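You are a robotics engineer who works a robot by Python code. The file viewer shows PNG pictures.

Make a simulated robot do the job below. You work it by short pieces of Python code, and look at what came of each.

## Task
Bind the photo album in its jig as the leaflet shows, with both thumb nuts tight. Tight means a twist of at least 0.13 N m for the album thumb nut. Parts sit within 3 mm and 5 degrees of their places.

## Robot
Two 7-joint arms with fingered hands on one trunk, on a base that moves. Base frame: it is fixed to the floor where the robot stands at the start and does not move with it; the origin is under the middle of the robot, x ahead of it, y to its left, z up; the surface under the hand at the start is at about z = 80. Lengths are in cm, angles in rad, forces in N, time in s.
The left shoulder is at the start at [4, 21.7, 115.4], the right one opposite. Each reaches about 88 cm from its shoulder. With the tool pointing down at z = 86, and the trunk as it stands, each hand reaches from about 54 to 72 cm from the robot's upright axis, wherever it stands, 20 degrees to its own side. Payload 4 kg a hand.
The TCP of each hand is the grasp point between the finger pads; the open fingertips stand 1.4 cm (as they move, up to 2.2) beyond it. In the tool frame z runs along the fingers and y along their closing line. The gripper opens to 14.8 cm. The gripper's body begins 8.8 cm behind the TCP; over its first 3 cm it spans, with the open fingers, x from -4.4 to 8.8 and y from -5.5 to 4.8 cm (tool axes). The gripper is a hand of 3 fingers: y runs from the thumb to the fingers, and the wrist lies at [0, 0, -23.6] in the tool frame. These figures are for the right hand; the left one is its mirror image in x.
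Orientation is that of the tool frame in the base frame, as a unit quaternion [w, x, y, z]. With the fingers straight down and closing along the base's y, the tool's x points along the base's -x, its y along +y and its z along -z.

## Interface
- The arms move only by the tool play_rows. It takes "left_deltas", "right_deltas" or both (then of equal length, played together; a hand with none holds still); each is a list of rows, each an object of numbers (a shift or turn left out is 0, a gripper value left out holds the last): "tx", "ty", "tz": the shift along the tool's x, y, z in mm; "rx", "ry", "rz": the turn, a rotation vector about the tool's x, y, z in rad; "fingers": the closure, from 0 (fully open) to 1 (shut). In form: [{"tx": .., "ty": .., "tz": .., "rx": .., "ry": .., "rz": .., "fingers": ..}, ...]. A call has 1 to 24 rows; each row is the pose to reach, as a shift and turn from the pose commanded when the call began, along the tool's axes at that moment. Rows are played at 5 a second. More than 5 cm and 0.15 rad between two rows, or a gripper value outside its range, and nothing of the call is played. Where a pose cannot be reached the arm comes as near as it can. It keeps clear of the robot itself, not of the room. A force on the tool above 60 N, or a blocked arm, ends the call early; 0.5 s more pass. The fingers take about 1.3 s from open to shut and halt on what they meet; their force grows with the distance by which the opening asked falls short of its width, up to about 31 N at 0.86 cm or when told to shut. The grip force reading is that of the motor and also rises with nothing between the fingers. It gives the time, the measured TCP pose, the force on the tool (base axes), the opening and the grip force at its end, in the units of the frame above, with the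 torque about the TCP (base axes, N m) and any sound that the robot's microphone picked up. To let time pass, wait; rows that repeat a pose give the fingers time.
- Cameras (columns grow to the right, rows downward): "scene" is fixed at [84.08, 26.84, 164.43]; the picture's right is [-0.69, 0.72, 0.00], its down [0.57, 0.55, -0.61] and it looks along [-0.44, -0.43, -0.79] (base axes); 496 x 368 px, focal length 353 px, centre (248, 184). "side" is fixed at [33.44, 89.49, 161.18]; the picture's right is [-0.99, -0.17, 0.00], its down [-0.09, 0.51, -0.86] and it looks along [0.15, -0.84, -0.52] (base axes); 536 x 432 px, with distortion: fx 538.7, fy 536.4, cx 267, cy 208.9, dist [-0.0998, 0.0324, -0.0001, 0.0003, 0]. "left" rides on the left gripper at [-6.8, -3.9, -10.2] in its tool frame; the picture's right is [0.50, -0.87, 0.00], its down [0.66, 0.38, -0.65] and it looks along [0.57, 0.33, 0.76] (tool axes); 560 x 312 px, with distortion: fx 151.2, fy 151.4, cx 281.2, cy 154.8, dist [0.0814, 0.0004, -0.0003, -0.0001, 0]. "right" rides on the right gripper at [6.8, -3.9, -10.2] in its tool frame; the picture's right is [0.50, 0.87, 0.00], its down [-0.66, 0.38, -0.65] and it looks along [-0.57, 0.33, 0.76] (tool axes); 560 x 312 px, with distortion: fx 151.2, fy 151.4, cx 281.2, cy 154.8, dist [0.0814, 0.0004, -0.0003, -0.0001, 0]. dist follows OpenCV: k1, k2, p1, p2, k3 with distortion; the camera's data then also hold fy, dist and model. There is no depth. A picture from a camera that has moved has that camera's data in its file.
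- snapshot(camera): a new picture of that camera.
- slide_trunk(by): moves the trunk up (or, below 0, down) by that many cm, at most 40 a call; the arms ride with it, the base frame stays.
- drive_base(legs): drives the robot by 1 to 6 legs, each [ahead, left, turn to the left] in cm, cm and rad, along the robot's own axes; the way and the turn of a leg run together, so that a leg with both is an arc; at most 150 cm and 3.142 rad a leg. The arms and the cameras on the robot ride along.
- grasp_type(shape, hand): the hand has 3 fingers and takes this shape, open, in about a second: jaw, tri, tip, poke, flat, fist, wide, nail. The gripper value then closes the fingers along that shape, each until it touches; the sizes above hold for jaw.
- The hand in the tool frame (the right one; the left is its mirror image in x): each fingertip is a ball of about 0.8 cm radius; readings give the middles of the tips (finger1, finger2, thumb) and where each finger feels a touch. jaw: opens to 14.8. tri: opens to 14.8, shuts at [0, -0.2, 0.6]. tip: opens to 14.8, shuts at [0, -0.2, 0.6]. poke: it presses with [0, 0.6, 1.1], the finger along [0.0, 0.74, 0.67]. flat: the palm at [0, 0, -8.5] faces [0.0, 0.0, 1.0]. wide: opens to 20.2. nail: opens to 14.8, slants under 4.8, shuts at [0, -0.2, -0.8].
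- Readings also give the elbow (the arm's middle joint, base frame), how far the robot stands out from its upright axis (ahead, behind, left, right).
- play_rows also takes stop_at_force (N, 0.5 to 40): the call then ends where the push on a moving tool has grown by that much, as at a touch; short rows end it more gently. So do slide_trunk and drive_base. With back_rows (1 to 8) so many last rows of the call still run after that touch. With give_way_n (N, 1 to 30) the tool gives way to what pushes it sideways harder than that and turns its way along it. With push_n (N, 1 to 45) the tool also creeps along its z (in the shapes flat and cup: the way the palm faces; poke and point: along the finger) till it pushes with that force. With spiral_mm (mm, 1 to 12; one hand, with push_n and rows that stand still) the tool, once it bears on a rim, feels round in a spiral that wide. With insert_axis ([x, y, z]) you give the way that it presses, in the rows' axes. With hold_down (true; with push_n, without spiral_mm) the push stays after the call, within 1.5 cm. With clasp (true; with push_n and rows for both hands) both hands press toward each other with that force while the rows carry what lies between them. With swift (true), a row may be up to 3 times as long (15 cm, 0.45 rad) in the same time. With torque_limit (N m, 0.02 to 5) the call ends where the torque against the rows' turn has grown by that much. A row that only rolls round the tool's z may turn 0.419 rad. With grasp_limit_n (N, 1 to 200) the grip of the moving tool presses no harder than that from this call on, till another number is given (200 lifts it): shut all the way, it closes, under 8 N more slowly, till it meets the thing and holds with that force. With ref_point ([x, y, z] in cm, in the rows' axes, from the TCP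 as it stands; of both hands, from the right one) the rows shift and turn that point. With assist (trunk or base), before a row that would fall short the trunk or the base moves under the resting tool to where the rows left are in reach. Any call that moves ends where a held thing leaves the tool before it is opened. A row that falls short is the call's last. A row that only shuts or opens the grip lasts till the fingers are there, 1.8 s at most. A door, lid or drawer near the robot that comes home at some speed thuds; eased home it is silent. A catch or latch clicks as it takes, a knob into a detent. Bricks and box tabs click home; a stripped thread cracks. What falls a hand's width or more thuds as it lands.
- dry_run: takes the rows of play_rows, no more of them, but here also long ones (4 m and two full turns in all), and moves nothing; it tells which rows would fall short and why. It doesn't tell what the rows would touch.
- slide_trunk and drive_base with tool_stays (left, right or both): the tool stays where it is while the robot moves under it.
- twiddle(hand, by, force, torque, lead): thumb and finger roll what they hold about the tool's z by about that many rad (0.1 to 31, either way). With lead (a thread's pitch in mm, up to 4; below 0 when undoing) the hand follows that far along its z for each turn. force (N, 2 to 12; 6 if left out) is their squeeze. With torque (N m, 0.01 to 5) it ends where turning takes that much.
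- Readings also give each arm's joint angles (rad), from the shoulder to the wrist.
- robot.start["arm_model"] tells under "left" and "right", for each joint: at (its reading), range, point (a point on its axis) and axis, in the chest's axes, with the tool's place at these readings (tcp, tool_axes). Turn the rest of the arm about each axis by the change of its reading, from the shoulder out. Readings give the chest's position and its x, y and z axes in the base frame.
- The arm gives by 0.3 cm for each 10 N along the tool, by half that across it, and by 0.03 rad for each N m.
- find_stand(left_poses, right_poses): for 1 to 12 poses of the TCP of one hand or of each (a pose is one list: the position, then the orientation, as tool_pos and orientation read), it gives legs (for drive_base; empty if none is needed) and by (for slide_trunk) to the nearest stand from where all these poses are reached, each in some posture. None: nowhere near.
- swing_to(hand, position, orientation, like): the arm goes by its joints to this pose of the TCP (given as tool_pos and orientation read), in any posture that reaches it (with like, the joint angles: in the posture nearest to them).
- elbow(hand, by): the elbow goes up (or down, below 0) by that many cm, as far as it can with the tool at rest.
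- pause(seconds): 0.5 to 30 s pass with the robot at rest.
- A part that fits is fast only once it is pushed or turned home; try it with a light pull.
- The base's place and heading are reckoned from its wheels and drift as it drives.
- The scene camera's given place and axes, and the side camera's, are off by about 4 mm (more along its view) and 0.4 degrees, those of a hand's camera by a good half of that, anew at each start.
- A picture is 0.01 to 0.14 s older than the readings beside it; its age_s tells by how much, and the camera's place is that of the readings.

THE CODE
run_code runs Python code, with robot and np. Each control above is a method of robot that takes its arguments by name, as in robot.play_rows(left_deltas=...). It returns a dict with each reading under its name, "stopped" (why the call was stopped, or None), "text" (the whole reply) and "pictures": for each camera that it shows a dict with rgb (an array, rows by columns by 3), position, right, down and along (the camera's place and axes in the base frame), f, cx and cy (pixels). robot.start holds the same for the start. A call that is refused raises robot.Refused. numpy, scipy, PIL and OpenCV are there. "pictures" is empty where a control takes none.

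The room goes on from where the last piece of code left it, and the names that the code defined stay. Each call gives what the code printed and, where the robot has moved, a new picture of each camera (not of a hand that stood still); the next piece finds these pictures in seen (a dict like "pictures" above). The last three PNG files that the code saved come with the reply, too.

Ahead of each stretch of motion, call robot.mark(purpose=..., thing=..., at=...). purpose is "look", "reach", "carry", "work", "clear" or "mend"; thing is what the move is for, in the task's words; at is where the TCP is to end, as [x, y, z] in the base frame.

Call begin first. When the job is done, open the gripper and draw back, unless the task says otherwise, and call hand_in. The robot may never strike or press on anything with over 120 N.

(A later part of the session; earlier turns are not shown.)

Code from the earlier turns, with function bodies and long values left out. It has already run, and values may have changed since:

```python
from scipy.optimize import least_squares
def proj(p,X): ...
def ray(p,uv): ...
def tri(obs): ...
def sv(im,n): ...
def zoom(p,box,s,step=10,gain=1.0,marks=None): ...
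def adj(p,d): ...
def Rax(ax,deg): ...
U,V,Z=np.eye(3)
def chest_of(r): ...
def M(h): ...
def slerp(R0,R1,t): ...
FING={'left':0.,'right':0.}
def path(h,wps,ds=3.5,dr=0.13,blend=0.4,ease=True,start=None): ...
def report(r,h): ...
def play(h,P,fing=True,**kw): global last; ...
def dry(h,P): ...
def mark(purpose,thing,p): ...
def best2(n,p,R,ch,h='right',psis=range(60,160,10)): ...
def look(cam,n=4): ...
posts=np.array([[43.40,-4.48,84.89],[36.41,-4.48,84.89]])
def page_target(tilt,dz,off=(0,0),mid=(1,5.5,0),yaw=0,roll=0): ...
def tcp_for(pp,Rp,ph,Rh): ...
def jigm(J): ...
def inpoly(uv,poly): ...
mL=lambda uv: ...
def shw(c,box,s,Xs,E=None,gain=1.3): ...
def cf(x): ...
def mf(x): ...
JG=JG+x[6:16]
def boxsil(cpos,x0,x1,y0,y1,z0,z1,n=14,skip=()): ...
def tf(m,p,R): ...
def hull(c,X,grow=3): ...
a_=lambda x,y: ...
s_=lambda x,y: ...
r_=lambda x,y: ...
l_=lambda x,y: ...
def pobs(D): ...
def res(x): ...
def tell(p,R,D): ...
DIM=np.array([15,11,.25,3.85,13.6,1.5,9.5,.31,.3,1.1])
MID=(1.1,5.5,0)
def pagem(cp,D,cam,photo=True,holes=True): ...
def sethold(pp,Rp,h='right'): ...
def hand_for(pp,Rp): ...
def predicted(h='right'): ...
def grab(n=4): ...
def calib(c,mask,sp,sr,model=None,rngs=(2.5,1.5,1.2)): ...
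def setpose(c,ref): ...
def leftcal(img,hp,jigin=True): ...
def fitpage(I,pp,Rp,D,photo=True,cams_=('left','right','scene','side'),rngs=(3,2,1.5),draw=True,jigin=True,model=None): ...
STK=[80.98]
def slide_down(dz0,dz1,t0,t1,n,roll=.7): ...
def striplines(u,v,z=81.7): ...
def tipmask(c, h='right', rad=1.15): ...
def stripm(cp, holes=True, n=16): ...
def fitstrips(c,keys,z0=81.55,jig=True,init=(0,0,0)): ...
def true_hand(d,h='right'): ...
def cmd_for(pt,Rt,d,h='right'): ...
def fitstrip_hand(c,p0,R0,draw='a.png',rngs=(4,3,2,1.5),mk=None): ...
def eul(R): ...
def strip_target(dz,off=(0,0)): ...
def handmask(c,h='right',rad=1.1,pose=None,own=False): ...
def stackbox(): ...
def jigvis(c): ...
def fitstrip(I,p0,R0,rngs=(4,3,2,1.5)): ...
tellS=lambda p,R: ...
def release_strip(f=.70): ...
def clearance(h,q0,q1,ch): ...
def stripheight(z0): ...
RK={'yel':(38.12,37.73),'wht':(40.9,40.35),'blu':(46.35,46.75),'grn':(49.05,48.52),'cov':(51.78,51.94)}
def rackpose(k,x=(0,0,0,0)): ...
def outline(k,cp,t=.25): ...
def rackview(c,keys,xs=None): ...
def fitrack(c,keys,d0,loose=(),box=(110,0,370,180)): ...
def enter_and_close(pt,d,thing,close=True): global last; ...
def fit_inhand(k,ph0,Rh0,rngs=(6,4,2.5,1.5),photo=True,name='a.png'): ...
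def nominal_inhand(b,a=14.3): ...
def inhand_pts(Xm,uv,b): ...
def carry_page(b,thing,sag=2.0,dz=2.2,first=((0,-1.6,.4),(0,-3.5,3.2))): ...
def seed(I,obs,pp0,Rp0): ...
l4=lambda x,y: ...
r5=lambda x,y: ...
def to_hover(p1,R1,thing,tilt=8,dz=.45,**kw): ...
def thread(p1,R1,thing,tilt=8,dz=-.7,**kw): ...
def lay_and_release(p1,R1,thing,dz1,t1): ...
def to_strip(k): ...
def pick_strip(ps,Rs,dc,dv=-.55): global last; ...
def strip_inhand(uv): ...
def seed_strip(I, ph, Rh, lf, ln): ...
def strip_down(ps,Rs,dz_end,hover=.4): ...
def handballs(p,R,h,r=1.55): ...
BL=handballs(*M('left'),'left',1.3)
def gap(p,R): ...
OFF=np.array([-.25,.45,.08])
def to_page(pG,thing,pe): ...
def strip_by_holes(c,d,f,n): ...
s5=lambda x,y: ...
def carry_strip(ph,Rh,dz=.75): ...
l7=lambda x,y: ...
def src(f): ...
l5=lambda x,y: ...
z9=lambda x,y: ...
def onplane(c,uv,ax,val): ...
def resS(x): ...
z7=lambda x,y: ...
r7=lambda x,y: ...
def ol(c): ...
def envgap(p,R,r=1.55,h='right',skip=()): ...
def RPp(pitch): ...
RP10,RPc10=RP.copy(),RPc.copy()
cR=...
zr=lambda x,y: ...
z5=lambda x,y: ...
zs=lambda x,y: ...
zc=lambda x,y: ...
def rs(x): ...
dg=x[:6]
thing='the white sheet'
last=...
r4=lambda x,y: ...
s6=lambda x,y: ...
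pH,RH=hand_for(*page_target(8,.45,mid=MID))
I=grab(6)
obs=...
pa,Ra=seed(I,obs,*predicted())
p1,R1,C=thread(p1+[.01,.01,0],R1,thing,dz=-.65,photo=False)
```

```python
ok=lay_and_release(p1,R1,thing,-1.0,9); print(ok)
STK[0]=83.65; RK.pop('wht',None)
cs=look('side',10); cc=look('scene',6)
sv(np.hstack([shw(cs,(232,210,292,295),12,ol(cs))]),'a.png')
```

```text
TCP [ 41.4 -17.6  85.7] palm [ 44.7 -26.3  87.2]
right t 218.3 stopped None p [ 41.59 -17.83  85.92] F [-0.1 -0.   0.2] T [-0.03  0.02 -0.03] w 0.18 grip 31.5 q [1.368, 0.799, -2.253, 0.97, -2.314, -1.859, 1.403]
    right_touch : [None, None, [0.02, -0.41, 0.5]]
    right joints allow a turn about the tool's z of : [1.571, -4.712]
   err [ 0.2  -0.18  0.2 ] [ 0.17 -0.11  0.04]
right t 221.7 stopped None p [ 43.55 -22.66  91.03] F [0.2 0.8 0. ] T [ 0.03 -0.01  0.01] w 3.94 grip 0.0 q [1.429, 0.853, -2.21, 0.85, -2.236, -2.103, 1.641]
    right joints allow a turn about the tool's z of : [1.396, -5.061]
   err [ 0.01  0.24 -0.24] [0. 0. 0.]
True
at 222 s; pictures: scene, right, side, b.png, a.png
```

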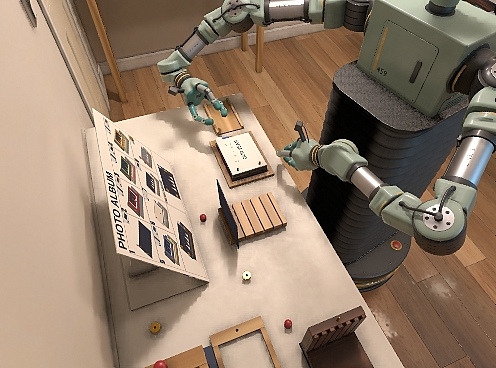

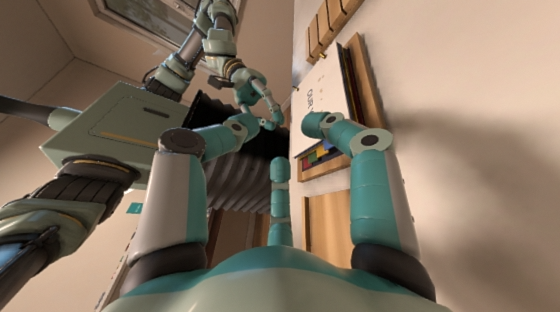

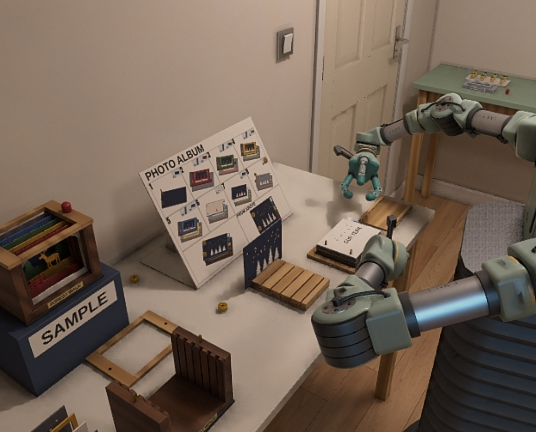

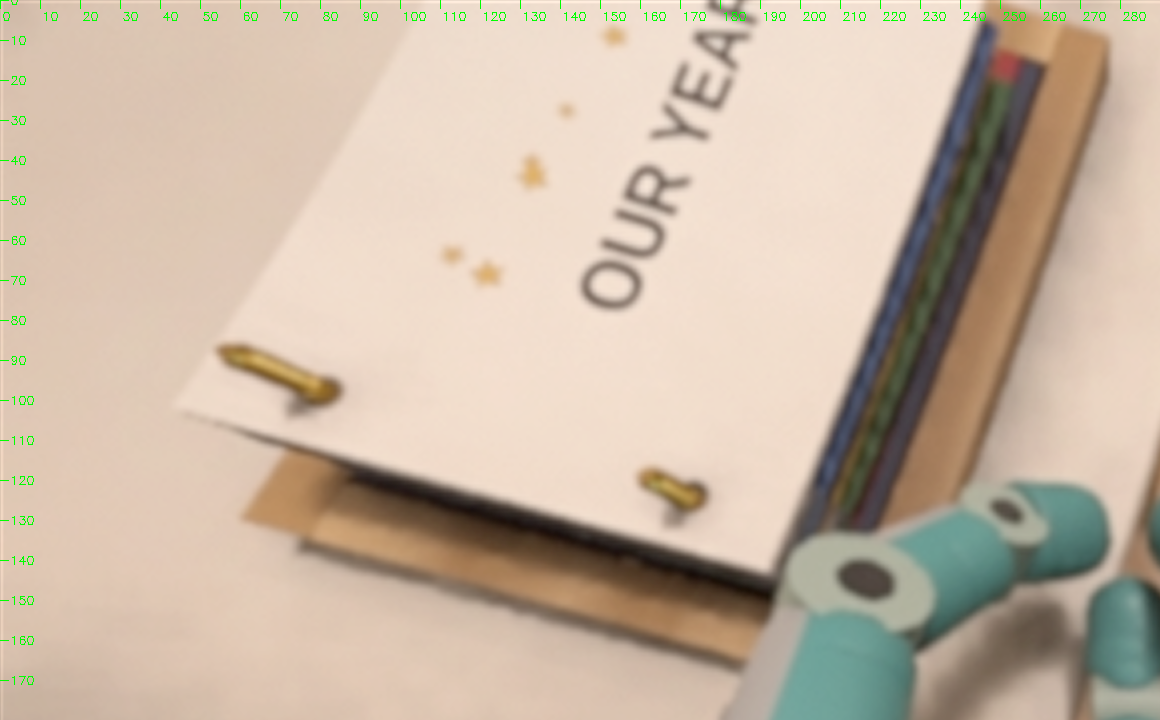

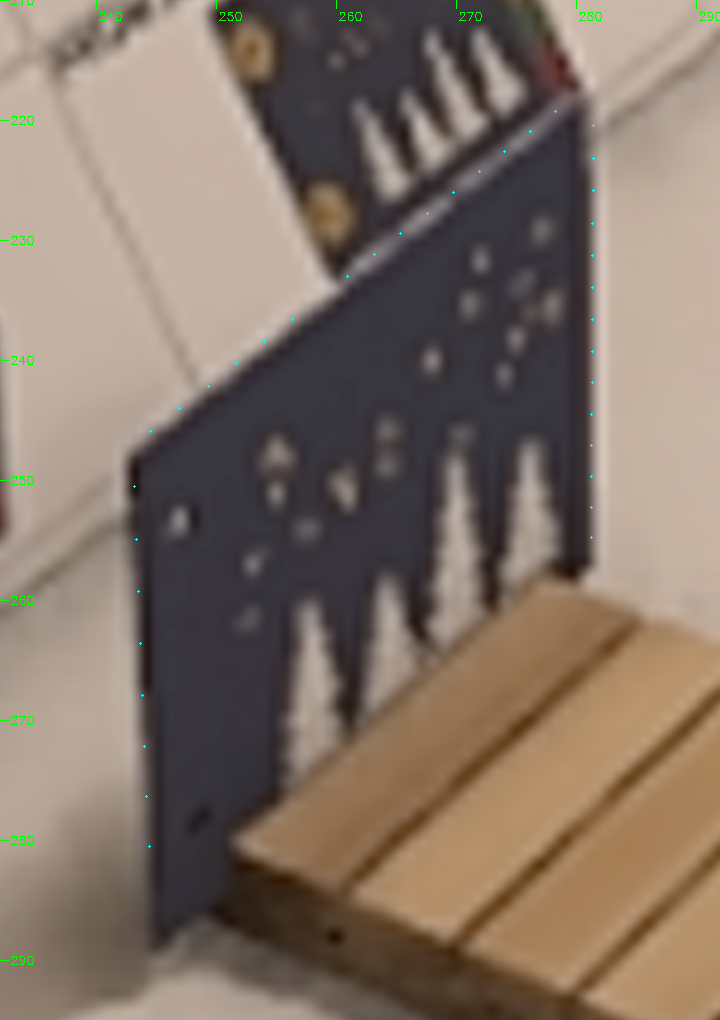

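```python
RK['cov']=(51.72,51.98)
pc_,Rc_=rackpose('cov')
def oncov(c,uv,z=.15):
    a=Rc_.T@(c['position']-pc_); d_=Rc_.T@ray(c,np.array(uv,float)); return (a+d_*(z-a[2])/d_[2]).round(2)
ca=adj(cR,dg)
print('side holes',oncov(cs,(247.4,253.2)),oncov(cs,(248.6,278.3)),'corners',oncov(cs,(243.9,248.4)),oncov(cs,(245.8,289.2)),oncov(cs,(281.2,218.2)),oncov(cs,(281.4,257.7)))
print('right holes',oncov(ca,(360.8,83.6)),oncov(ca,(327,111.3)),'corners',oncov(ca,z5(1024,330)),oncov(ca,z5(1099,775)),oncov(ca,z5(715,893)))
print(JG)
RP,RPc=RP10.copy(),RPc10.copy()
for pitch in (10,14):
    Rg_=Rax(U,-(pitch-10))@RP10; pG=np.array([52.3,3.3,86.6])
    print(pitch,best2('pre',pG,Rg_,chest_of(last),psis=range(90,150,5)),envgap(pG,Rg_),envgap(pG-3.6*Rg_[:,2],Rg_))
pPre=np.array([52.3,3.3,86.6])+OFF-3.6*RP[:,2]
p0,R0=M('right')
P=path('right',[((49,-15,92),slerp(R0,RPc,.65),.8),(pPre-4*RP[:,2]+[0,0,1.6],RPc,.86),(pPre,RPc,.875)],ds=3,dr=.135)
for a in P: print(a[0].round(1),{k:float(v) for k,v in envgap(a[0],a[1]).items()},handballs(a[0],a[1],'right')[0][:,0].max().round(1))
dry('right',P+[(np.array([52.3,3.3,86.6])+OFF,RPc,.875)])
```

```text
side holes [1.18 9.32 0.15] [1.22 2.21 0.15] corners [-0.   11.31  0.15] [-0.03 -0.18  0.15] [15.02 11.48  0.15] [15.04 -0.19  0.15]
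right holes [1.1  9.36 0.15] [1.14 2.34 0.15] corners [-0.21 11.55  0.15] [15.   11.61  0.15] [14.7  -0.04  0.15]
[ 34.053  45.605  -3.043 -20.026  80.984  32.648  47.177  -1.596 -21.592  80.87 ]
10 (np.float64(0.47), 120, array([ 1.349,  0.484, -2.097,  0.94 , -2.356, -1.108, -0.347]), array([ 32.238, -31.471, 106.326])) {'stack': np.float64(3.45), 'far': np.float64(4.51), 'near': np.float64(10.82), 'rack': np.float64(2.22)} {'stack': np.float64(3.62), 'far': np.float64(3.94), 'near': np.float64(10.32), 'rack': np.float64(5.06)}
14 (np.float64(0.42), 120, array([ 1.389,  0.497, -2.108,  0.991, -2.445, -1.025, -0.319]), array([ 32.45 , -31.891, 107.62 ])) {'stack': np.float64(3.94), 'far': np.float64(4.76), 'near': np.float64(10.92), 'rack': np.float64(2.25)} {'stack': np.float64(4.09), 'far': np.float64(4.27), 'near': np.float64(10.47), 'rack': np.float64(5.23)}
[ 44.  -22.1  91.1] {'stack': 5.8, 'far': 16.44, 'near': 18.19, 'rack': 26.41} 54.0
[ 44.6 -21.1  91.2] {'stack': 5.54, 'far': 15.71, 'near': 17.57, 'rack': 25.57} 53.8
[ 45.3 -20.1  91.3] {'stack': 5.22, 'far': 15.04, 'near': 17.03, 'rack': 24.74} 53.4
[ 46.  -19.2  91.5] {'stack': 4.82, 'far': 14.44, 'near': 16.58, 'rack': 23.94} 53.0
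[ 46.7 -18.2  91.6] {'stack': 4.39, 'far': 13.64, 'near': 16.23, 'rack': 23.16} 52.5
[ 47.4 -17.2  91.7] {'stack': 4.05, 'far': 12.92, 'near': 15.99, 'rack': 22.4} 52.7
[ 48.1 -16.2  91.8] {'stack': 4.09, 'far': 12.26, 'near': 15.83, 'rack': 21.55} 53.2
[ 48.8 -14.8  91.8] {'stack': 4.52, 'far': 11.35, 'near': 15.33, 'rack': 20.19} 53.5
[ 49.5 -13.   91.5] {'stack': 5.12, 'far': 10.2, 'near': 14.56, 'rack': 18.31} 53.8
[ 50.2 -10.6  91.1] {'stack': 5.82, 'far': 8.88, 'near': 13.77, 'rack': 15.94} 54.1
[50.9 -7.9 90.5] {'stack': 6.0, 'far': 7.64, 'near': 12.93, 'rack': 13.32} 54.3
[51.6 -5.3 89.9] {'stack': 5.6, 'far': 6.78, 'near': 11.74, 'rack': 10.75} 54.4
[52.  -2.7 89. ] {'stack': 4.91, 'far': 5.26, 'near': 10.81, 'rack': 8.08} 54.5
[52.  -0.6 87.8] {'stack': 4.06, 'far': 4.14, 'near': 10.27, 'rack': 5.71} 54.5
[52.   0.2 87.3] {'stack': 3.62, 'far': 3.88, 'near': 10.15, 'rack': 4.74} 54.5
dry: 16 every row is in reach
at 222 s; pictures: scene, side
```

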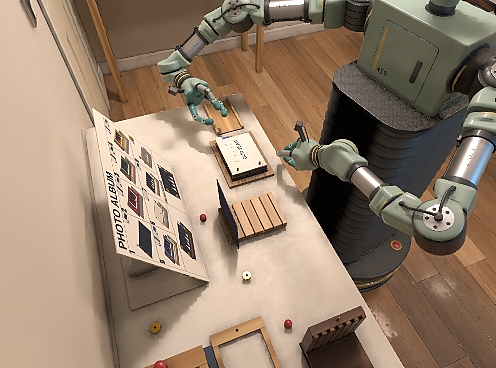

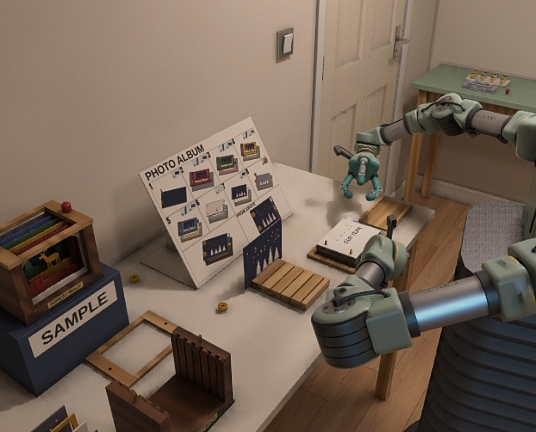

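```python
thing='the front cover'
pPre=np.array([52.3,3.3,86.6])+OFF-3.9*RP[:,2]
P=path('right',[((49,-15,92),slerp(R0,RPc,.65),.8),(pPre-4*RP[:,2]+[0,0,1.6],RPc,.85),(pPre,RPc,.87)],ds=3,dr=.135)
mark('reach',thing,pPre)
r=play('right',P); print(last['right_fingertips'])
cR=look('right',6)
RKP,dg=fitrack(cR,['cov'],np.r_[.16,-.4,-.15,np.radians([0,-.1,-.2])],box=(170,0,430,180))
```

```text
right t 225.1 stopped None p [51.92 -0.14 87.24] F [ 0.8  0.2 -0.5] T [ 0.03  0.03 -0.01] w 1.93 grip 0.0 q [1.344, 0.599, -2.004, 1.038, -2.498, -1.086, -0.297]
    right joints allow a turn about the tool's z of : [3.491, -2.793]
   err [-0.13 -0.05 -0.12] [-0.49  0.12 -0.24]
[[1.51, 0.84, 0.64], [-1.45, 0.94, 0.63], [0.02, -1.82, 0.68]]
33 0.09 1.0 cam [ 0.18 -1.05 -0.18] [ 0.32 -0.12 -0.2 ]
cov [-0.01  0.    0.   -0.  ] edge at b=5.2, 7.6: [51.83  3.07 85.94] [51.89  3.07 88.34]
true TCP [52.15 -1.16 87.12] [ 0.1  0.3 -0.1]
at 225 s; pictures: scene, right, side, a.png
```

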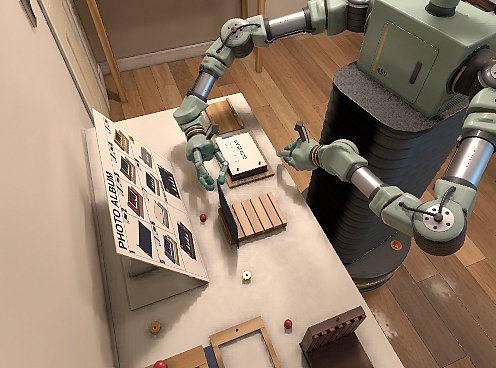

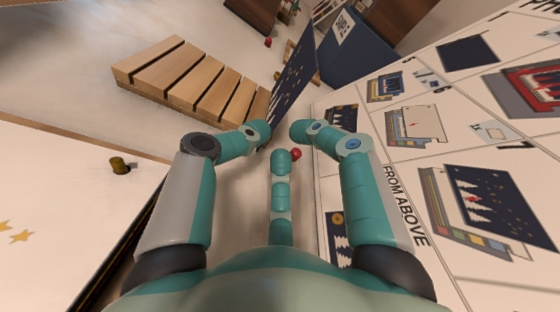

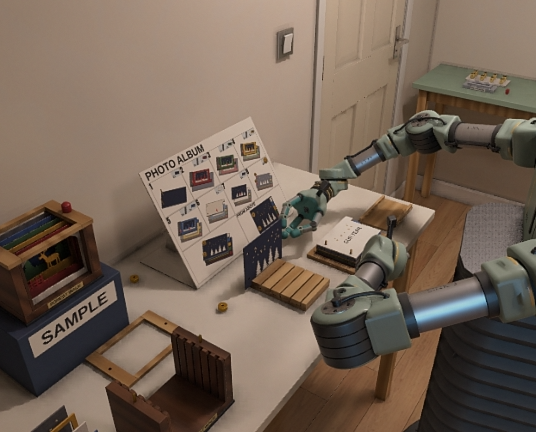

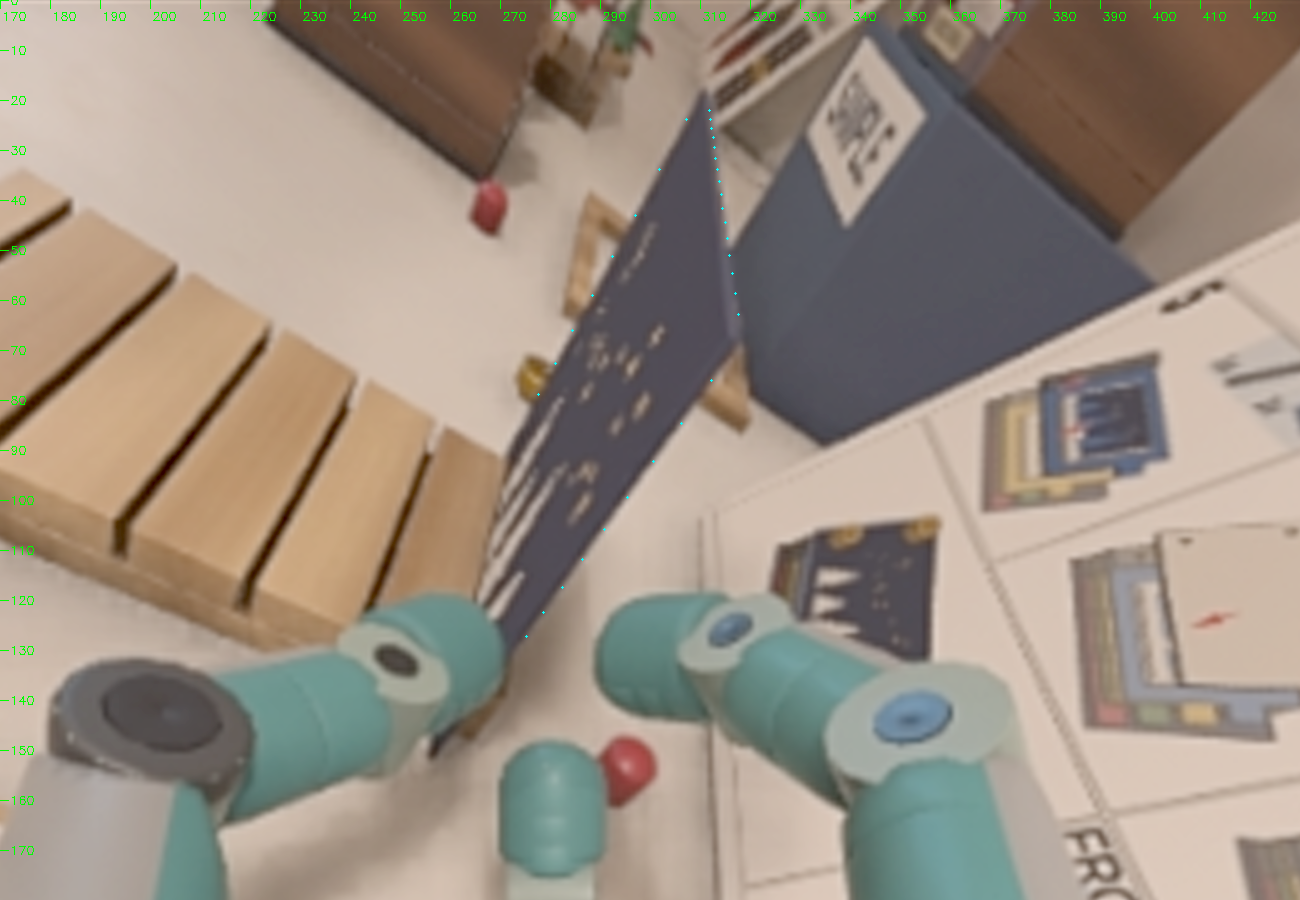

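```python
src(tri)
pts={'topfore':(z5(1101,775),z5(738,338),(281.0,217.6)),'botfore':(z5(717,895),z5(434,756),(281.0,257.5)),'topspine':(z5(1028,330),z5(708,88),(243.3,247.9))}
d0=np.r_[.16,-.45,-.15,np.radians([0,-.1,-.2])]
sv(zoom(cR,(90,140,150,190),14),'a.png')
def rs(x):
    c2=adj(cR,x[:6]); X=x[6:].reshape(-1,3); r=[]
    for (a_,b_,c_),Xi in zip(pts.values(),X):
        r+=[(proj(ca,Xi[None])[0]-a_)/.8,(proj(c2,Xi[None])[0]-b_)/.5,(proj(cs,Xi[None])[0]-c_)/.6]
    return np.r_[np.ravel(r),(x[:3]-d0[:3])/.2,(x[3:6]-d0[3:])/.004]
s=least_squares(rs,np.r_[d0,52,3,92.3,51.7,3,80.7,52,18.3,92.3]); print(s.fun.round(1)); print(s.x[:3].round(2),np.degrees(s.x[3:6]).round(2)); print(s.x[6:].reshape(-1,3).round(2))
print('TCP',true_hand(s.x[:6])[0].round(2)); print('far post tip px',proj(adj(cR,s.x[:6]),posts[:1]).round(1),proj(adj(cR,dg),posts[:1]).round(1))
```

```text
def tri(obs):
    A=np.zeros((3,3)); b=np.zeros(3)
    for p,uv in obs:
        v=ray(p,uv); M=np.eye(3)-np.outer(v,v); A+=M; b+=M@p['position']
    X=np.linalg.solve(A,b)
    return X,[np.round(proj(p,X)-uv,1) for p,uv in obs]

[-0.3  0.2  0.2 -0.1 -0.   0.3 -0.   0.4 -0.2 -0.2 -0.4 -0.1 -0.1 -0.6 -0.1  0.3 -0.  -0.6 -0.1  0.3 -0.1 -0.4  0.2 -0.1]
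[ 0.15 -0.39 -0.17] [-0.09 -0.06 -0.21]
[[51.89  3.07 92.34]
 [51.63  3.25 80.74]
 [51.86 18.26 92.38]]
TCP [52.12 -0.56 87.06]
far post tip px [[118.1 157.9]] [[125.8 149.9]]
at 225 s; pictures: a.png
```

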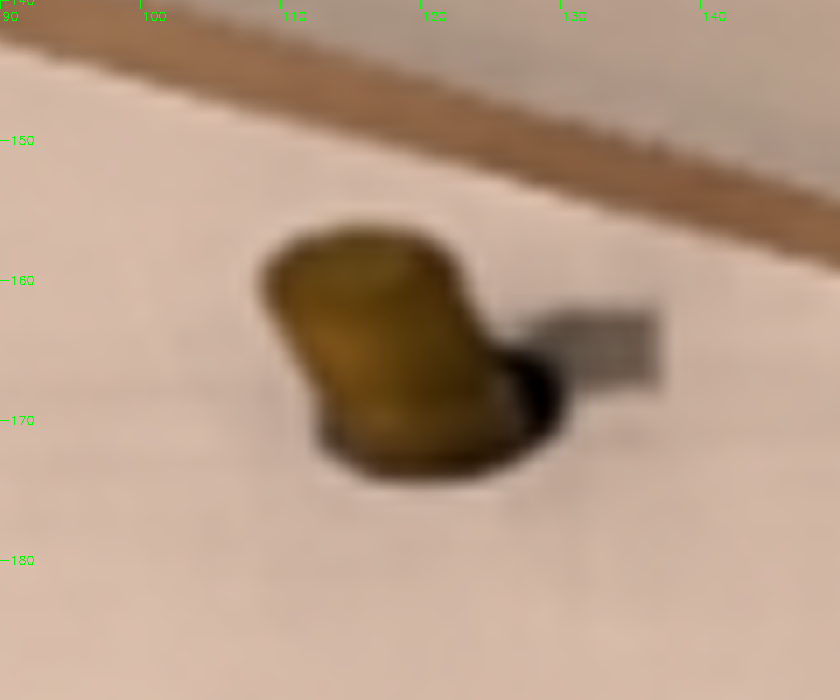

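```python
dg=s.x[:6].copy()
pG,RG=cmd_for(np.array([52.2,3.5,86.6]),RP,dg)
mark('reach',thing,pG)
r=play('right',path('right',[(pG-1.6*RP[:,2],RG,.87),(pG,RG,.875)],ds=.6,blend=.2),stop_at_force=3.5); print(last['right_fingertips'])
a=zoom(look('right',2),(200,20,360,200),4,gain=1.5)
if not r['stopped']:
    last=robot.play_rows(right_deltas=[{'fingers':1.0}]); FING['right']=1.; report(last,'right'); print(last['right_fingertips'])
sv(np.hstack([a,zoom(look('right',2),(200,20,360,200),4,gain=1.5)]),'a.png')
```

```text
right t 227.5 stopped None p [51.9   3.91 86.96] F [-0.8  0.3  0.4] T [-0.02  0.01  0.  ] w 1.89 grip 0.1 q [1.33, 0.52, -1.99, 1.014, -2.494, -1.025, -0.332]
    right joints allow a turn about the tool's z of : [3.491, -2.793]
   err [-0.09 -0.01  0.18] [-0.1  -0.18  0.05]
[[1.66, 0.95, 0.55], [-1.45, 0.94, 0.63], [0.05, -1.61, 0.54]]
right t 228.8 stopped None p [51.97  3.95 86.87] F [ 0.5 -0.8 -0.1] T [-0.    0.01  0.02] w 0.18 grip 31.0 q [1.33, 0.518, -1.99, 1.011, -2.494, -1.028, -0.328]
    left_mean force : [-0.04, -0.12, 0.09]
    right_mean force : [-0.14, 0.17, 0.16]
    right_touch : [[0.31, 0.1, 0.56], [-0.32, 0.07, 0.52], [-0.02, -0.44, 0.61]]
    right joints allow a turn about the tool's z of : [3.491, -2.793]
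[[0.6, 0.46, 0.41], [-0.63, 0.36, 0.43], [0.09, -0.9, 0.62]]
at 229 s; pictures: scene, right, side, a.png
```

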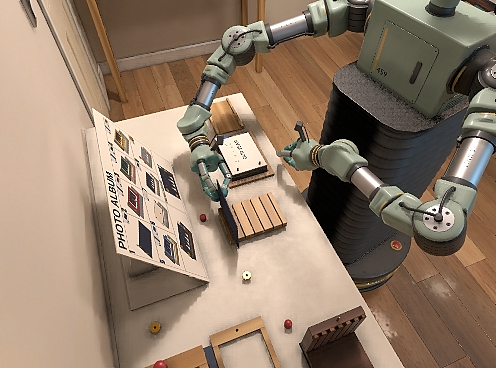

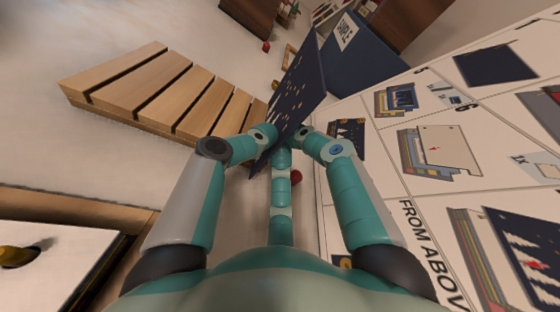

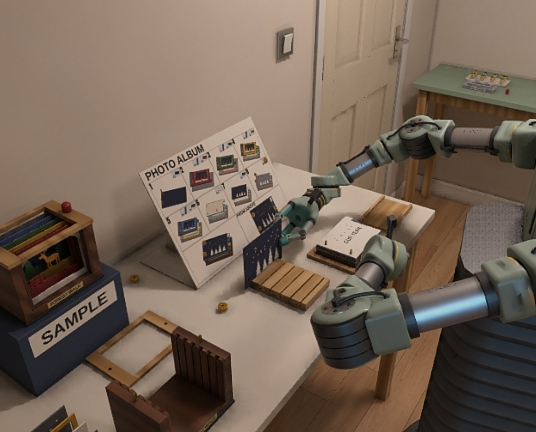

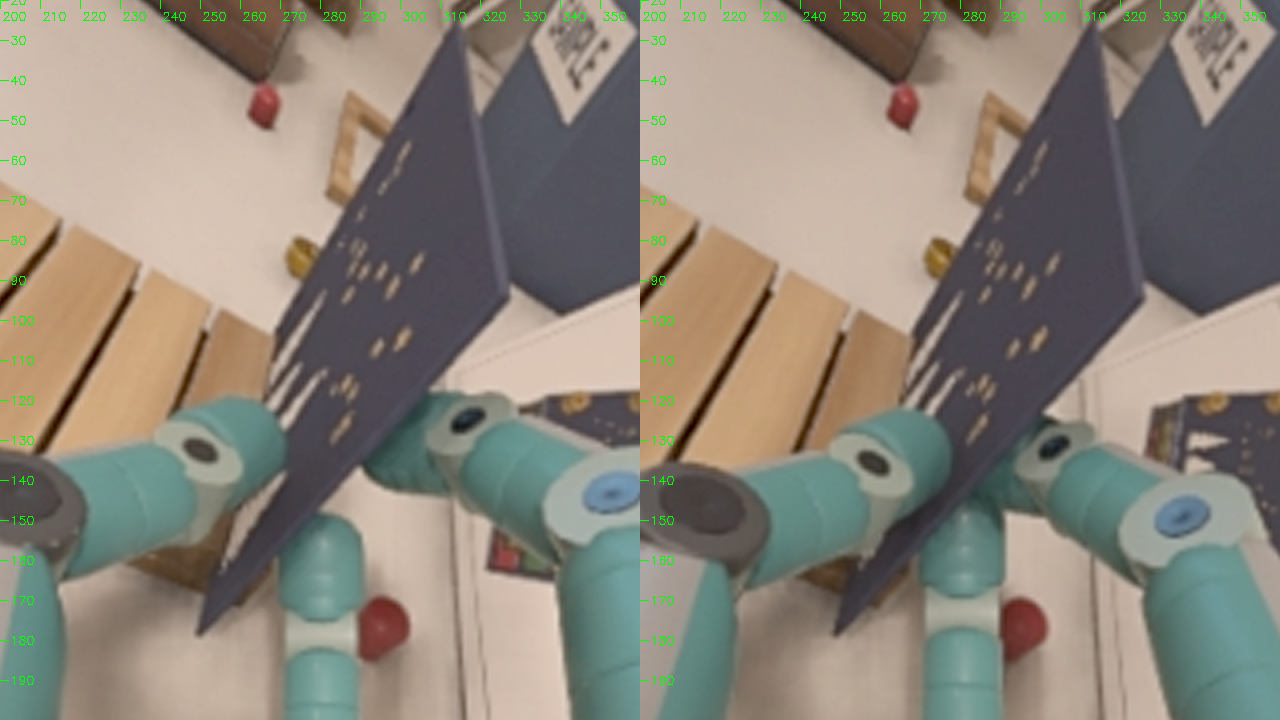

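```python
p0,R0=M('right'); pe=p0+[0,-2.5,5.0]
mark('carry',thing,pe)
r=play('right',path('right',[(p0+[0,-.4,1.6],R0),(pe,R0)],ds=1.1,blend=.3)); print(last['right_fingertips'])
cs=look('side',4); cR=look('right',4)
sv(np.hstack([zoom(cR,(200,0,360,200),4,gain=1.5),zoom(cs,(225,185,305,285),8,gain=1.3)]),'a.png')
```

```text
right t 230.6 stopped None p [51.94  1.49 91.86] F [ 0.7  0.4 -0.7] T [ 0.   -0.01  0.02] w 0.21 grip 30.8 q [1.442, 0.62, -2.018, 1.152, -2.517, -0.991, -0.284]
    right_touch : [None, None, [0.1, -0.36, 0.5]]
    right joints allow a turn about the tool's z of : [3.491, -2.793]
   err [-0.03  0.04 -0.01] [0. 0. 0.]
[[0.49, 0.37, 0.46], [-0.51, 0.34, 0.36], [-0.09, -0.83, 0.55]]
at 231 s; pictures: scene, right, side, a.png
```

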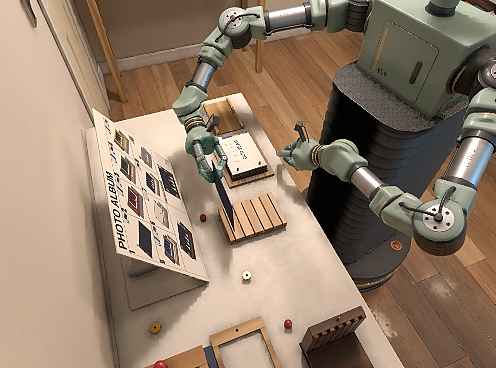

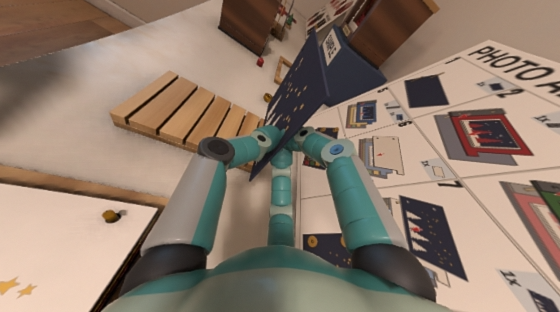

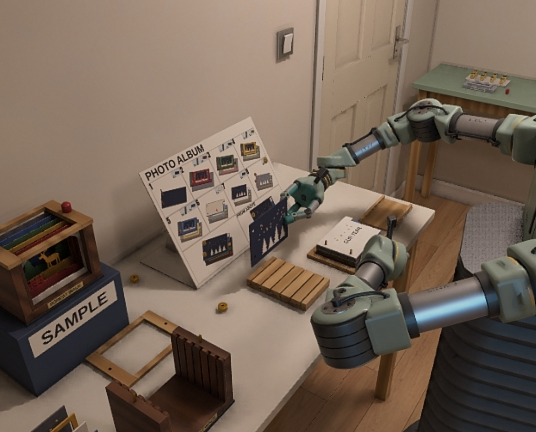

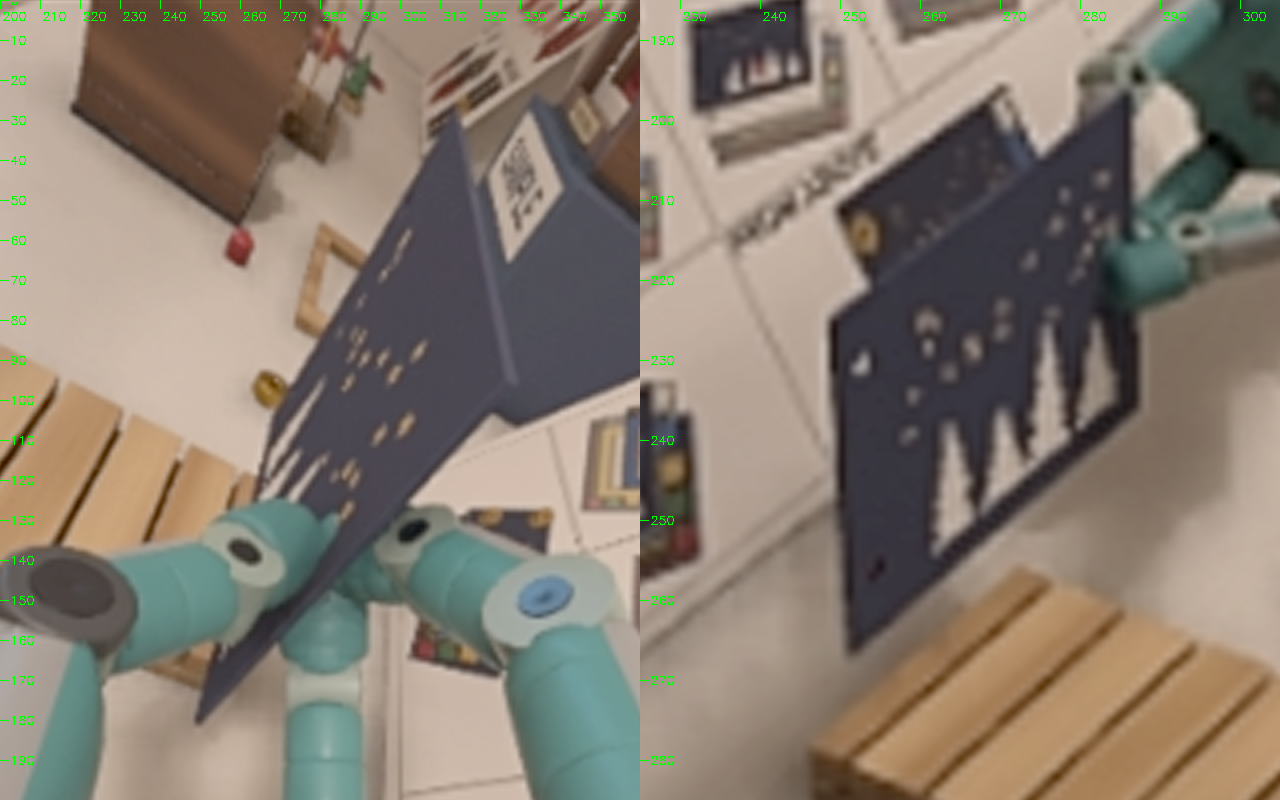

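```python
DIMP,MIDP=DIM.copy(),MID
DIM=np.array([15.25,11.6,.3,3.85,13.6,1.5,9.5,.31,.3,1.4]); MID=(1.4,5.8,0)
s8=lambda x,y:(225+(x-640)/8,185+y/8)
pr,Rr=M('right'); ph,Rh=nominal_inhand(5.8,14.4)
I={'left':look('left',1),'right':adj(cR,np.r_[.16,-.39,-.16,0,0,0]),'side':cs}
p1,R1=seed(I,{'right':[((0,11.6,0),r4(457,108)),((15.25,11.6,-.1),r4(516,381)),((15.25,0,0),r4(197,723))],'side':[((0,11.6,0),s8(832,318)),((0,0,0),s8(851,655)),((1.4,9.3,.1),s8(865,362)),((1.4,2.3,.1),s8(877,570)),((15.25,0,.15),s8(1139,408)),((15.25,11.6,0),s8(1127,92))]},pr+Rr@ph,Rr@Rh)
print('rel',eul(R1@(Rr@Rh).T),(p1+R1@[14.4,5.8,0]-(pr+Rr@(ph+Rh@[14.4,5.8,0]))).round(2))
ph,Rh=Rr.T@(p1-pr),Rr.T@R1
pH,RH=tcp_for(*page_target(7.5,1.8,mid=MID),ph,Rh); print(pH.round(2),best2('pre',pH,RH,chest_of(last),psis=range(90,150,5)))
cor=np.array([[0,0,0],[0,11.6,0],[15.25,0,0],[15.25,11.6,0],[7,0,0],[1.4,2,0],[1.4,9,0]])
P=path('right',[((50,-8,93.8),slerp(Rr,RH,.04)),((46,-16.5,94.3),slerp(Rr,RH,.22)),((42.5,-17.8,92.0),slerp(Rr,RH,.62)),(pH,RH)],ds=3.2,dr=.135,blend=.3)
for a in P: 
    W=(ph+cor@Rh.T)@a[1].T+a[0]; i=W[:,2].argmin(); print(a[0].round(1),'low',W[i].round(1),'umax',W[:,0].max().round(1),round(float(np.linalg.norm(W[:,None]-BL[0][None],axis=2).min()),1))
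ok=dry('right',P)
if ok and min(((ph+cor@Rh.T)@a[1].T+a[0])[:,2].min() for a in P[3:])>86.0:
    mark('carry',thing,pH); play('right',P); print(last['right_fingertips'])
    I=grab(6); pr,Rr=M('right')
    sv(zoom(I['right'],(200,0,370,210),5,gain=1.6),'a.png'); sv(zoom(I['left'],(0,0,290,180),4,gain=1.7),'b.png')
```

```text
seed res [-0.1  0.   0.1  0.   0.  -0.1 -0.2 -0.1 -0.2  0.2  0.2  0.3  0.  -0.2 -0.   0.2  0.4 -0.9]
rel [-0.7  1.9 -0.1] [ 0.16 -0.6  -0.33]
[ 40.32 -17.28  88.34] (np.float64(0.39), 125, array([ 1.399,  0.998, -2.16 ,  1.306, -2.475, -1.457,  1.247]), array([ 24.44 , -47.806, 109.817]))
[51.6 -0.3 92.2] low [51.2 13.9 85.8] umax 51.8 20.7
[50.9 -3.4 92.9] low [50.5 10.8 86.5] umax 51.2 20.0
[50.3 -6.5 93.5] low [49.7  7.7 87.1] umax 50.7 19.4
[49.3 -9.5 93.9] low [48.4  4.7 87.5] umax 50.1 17.7
[ 48.  -12.4  94.1] low [46.6  1.8 87.7] umax 49.3 16.1
[ 46.6 -15.2  94.2] low [44.7 -1.1 87.9] umax 48.5 14.1
[ 45.4 -16.7  93.9] low [42.8 -2.6 87.8] umax 48.1 12.2
[ 44.7 -17.   93.4] low [41.4 -2.9 87.6] umax 48.0 10.7
[ 43.9 -17.3  92.9] low [40.  -3.2 87.4] umax 47.8 9.4
[ 43.1 -17.5  92.4] low [38.7 -3.5 87.3] umax 47.6 8.1
[ 42.5 -17.7  91.8] low [37.5 -3.6 87.2] umax 47.3 7.0
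[ 41.9 -17.7  91. ] low [36.5 -3.6 87. ] umax 47.1 6.0
[ 41.4 -17.5  90.2] low [35.7 -3.4 86.8] umax 46.8 5.2
[ 40.9 -17.4  89.3] low [34.9 -3.3 86.7] umax 46.4 4.5
[ 40.5 -17.3  88.6] low [34.3 -3.2 86.6] umax 45.9 4.0
[ 40.3 -17.3  88.3] low [34.1 -3.1 86.5] umax 45.7 3.8
dry: 16 every row is in reach
right t 234.4 stopped None p [ 40.37 -17.57  88.2 ] F [-0.1  0.4 -0.1] T [-0.04  0.01 -0.01] w 0.21 grip 30.7 q [1.463, 0.977, -2.286, 1.319, -2.396, -1.464, 1.185]
    right_touch : [None, None, [0.02, -0.27, 0.55]]
    right joints allow a turn about the tool's z of : [1.92, -4.538]
   err [ 0.05 -0.3  -0.14] [-0.04  0.    0.07]
[[0.49, 0.37, 0.46], [-0.51, 0.34, 0.36], [-0.09, -0.83, 0.55]]
at 234 s; pictures: scene, right, side, a.png, b.png
```

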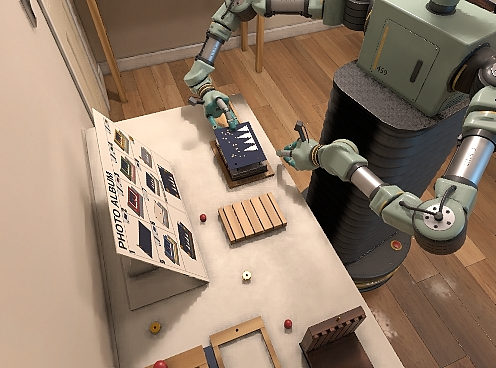

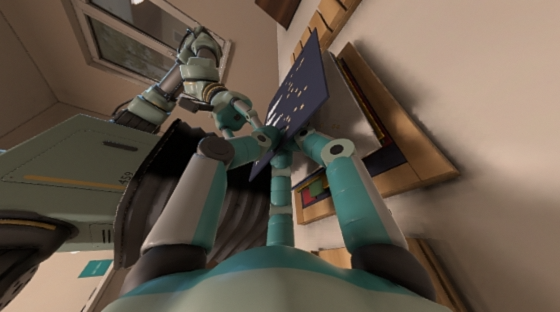

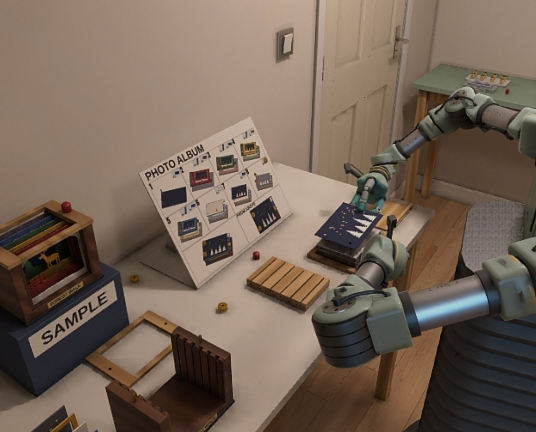

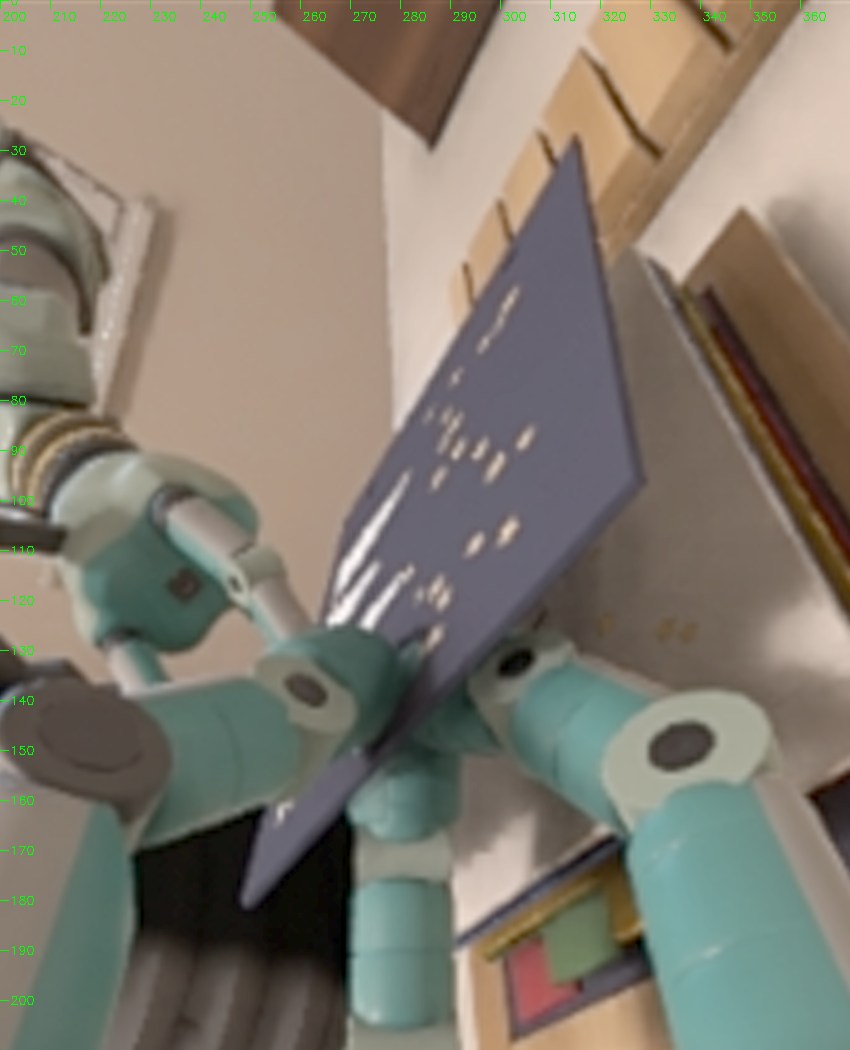

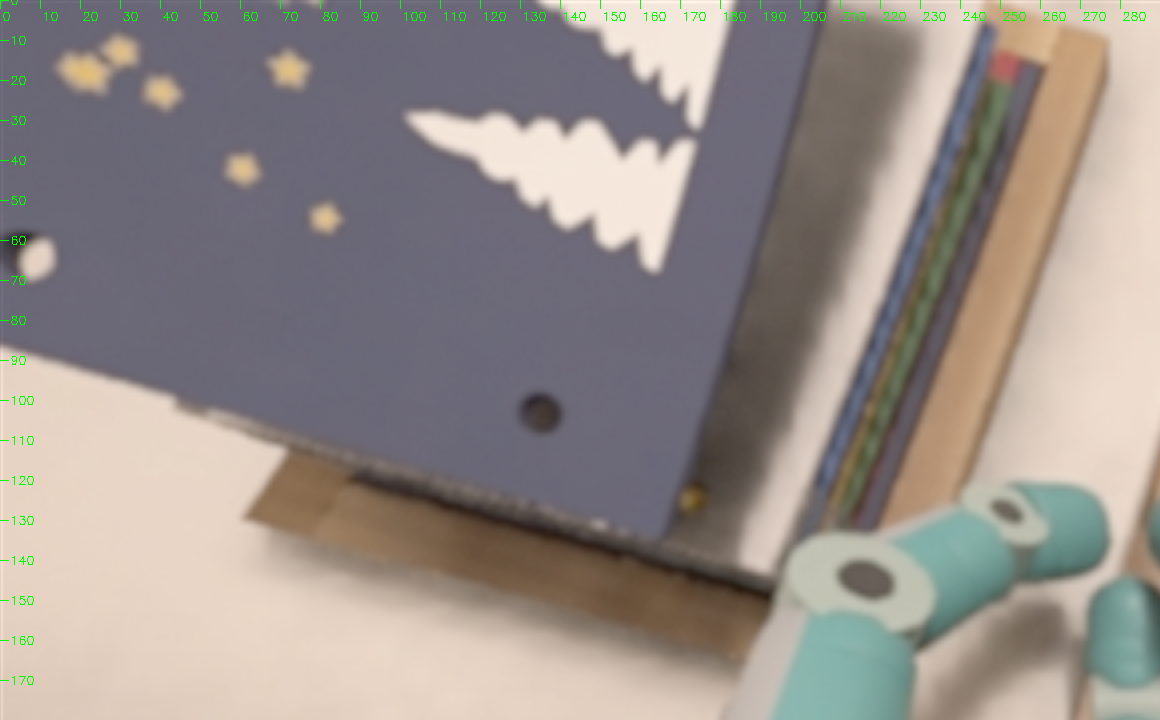

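```python
obsR=[((0,11.6,0),r5(577,135)),((15.25,11.6,-.1),r5(646,482)),((15.25,0,0),r5(245,910)),((1.4,9.3,.12),r5(507,262)),((0,0,.15),r5(343,519))]
p1,R1=seed(I,{'left':[((1.4,2.3,.15),l4(540,413)),((0,0,.15),l4(662,540)),((1.4,9.3,.15),l4(25,256))],'right':obsR},pr+Rr@ph,Rr@Rh)
tell(p1,R1,DIM)
pb,Rb,C=fitpage(I,p1,R1,DIM,photo=False,rngs=(2,1.5,1.3))
p1=(p1+pb)/2; R1=slerp(R1,Rb,.5)
sethold(p1,R1); pH,RH=hand_for(*page_target(7.5,.5,mid=MID))
mark('carry',thing,pH)
play('right',path('right',[(pH,RH)],ds=.6,dr=.022))
I=grab(6); tell(*predicted(),DIM)
sv(zoom(I['left'],(0,50,200,150),7,gain=1.6),'b.png')
```

```text
seed res [ 0.5  0.3 -0.2 -0.  -0.1 -0.2 -0.1  0.3  0.1  0.  -0.2 -0.3  0.5 -0.6 -0.3  0.6]
holes - tips (far, near): [[0.68, -0.26, 1.31], [0.66, -0.27, 1.27]] tilt 8.6 roll -0.3 yaw -0.1
left cal [0.01 0.03 0.04] [-0.01 -0.01  0.03] 34 0.15 tips [[57.4, 88.0], [162.1, 119.5]]
fit n 209 med 0.22 inl 0.78 dR [ 0.06 -0.31 -0.1 ] [ 0.09  1.09 -0.26]
holes - tips (far, near): [[0.52, -0.26, 1.39], [0.5, -0.23, 1.48]] tilt 8.6 roll 0.7 yaw -0.4
right t 235.5 stopped None p [ 39.91 -17.23  87.16] F [ 0.   0.  -1.1] T [-0.    0.01  0.01] w 0.21 grip 30.8 q [1.421, 0.969, -2.271, 1.311, -2.375, -1.477, 1.148]
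    right_touch : [None, None, [0.01, -0.27, 0.53]]
    right joints allow a turn about the tool's z of : [1.92, -4.363]
   err [0.08 0.12 0.06] [ 0.04 -0.02 -0.27]
holes - tips (far, near): [[0.15, 0.12, 0.57], [0.13, 0.13, 0.57]] tilt 7.5 roll -0.0 yaw -0.3
at 236 s; pictures: scene, right, side, a.png, b.png
```

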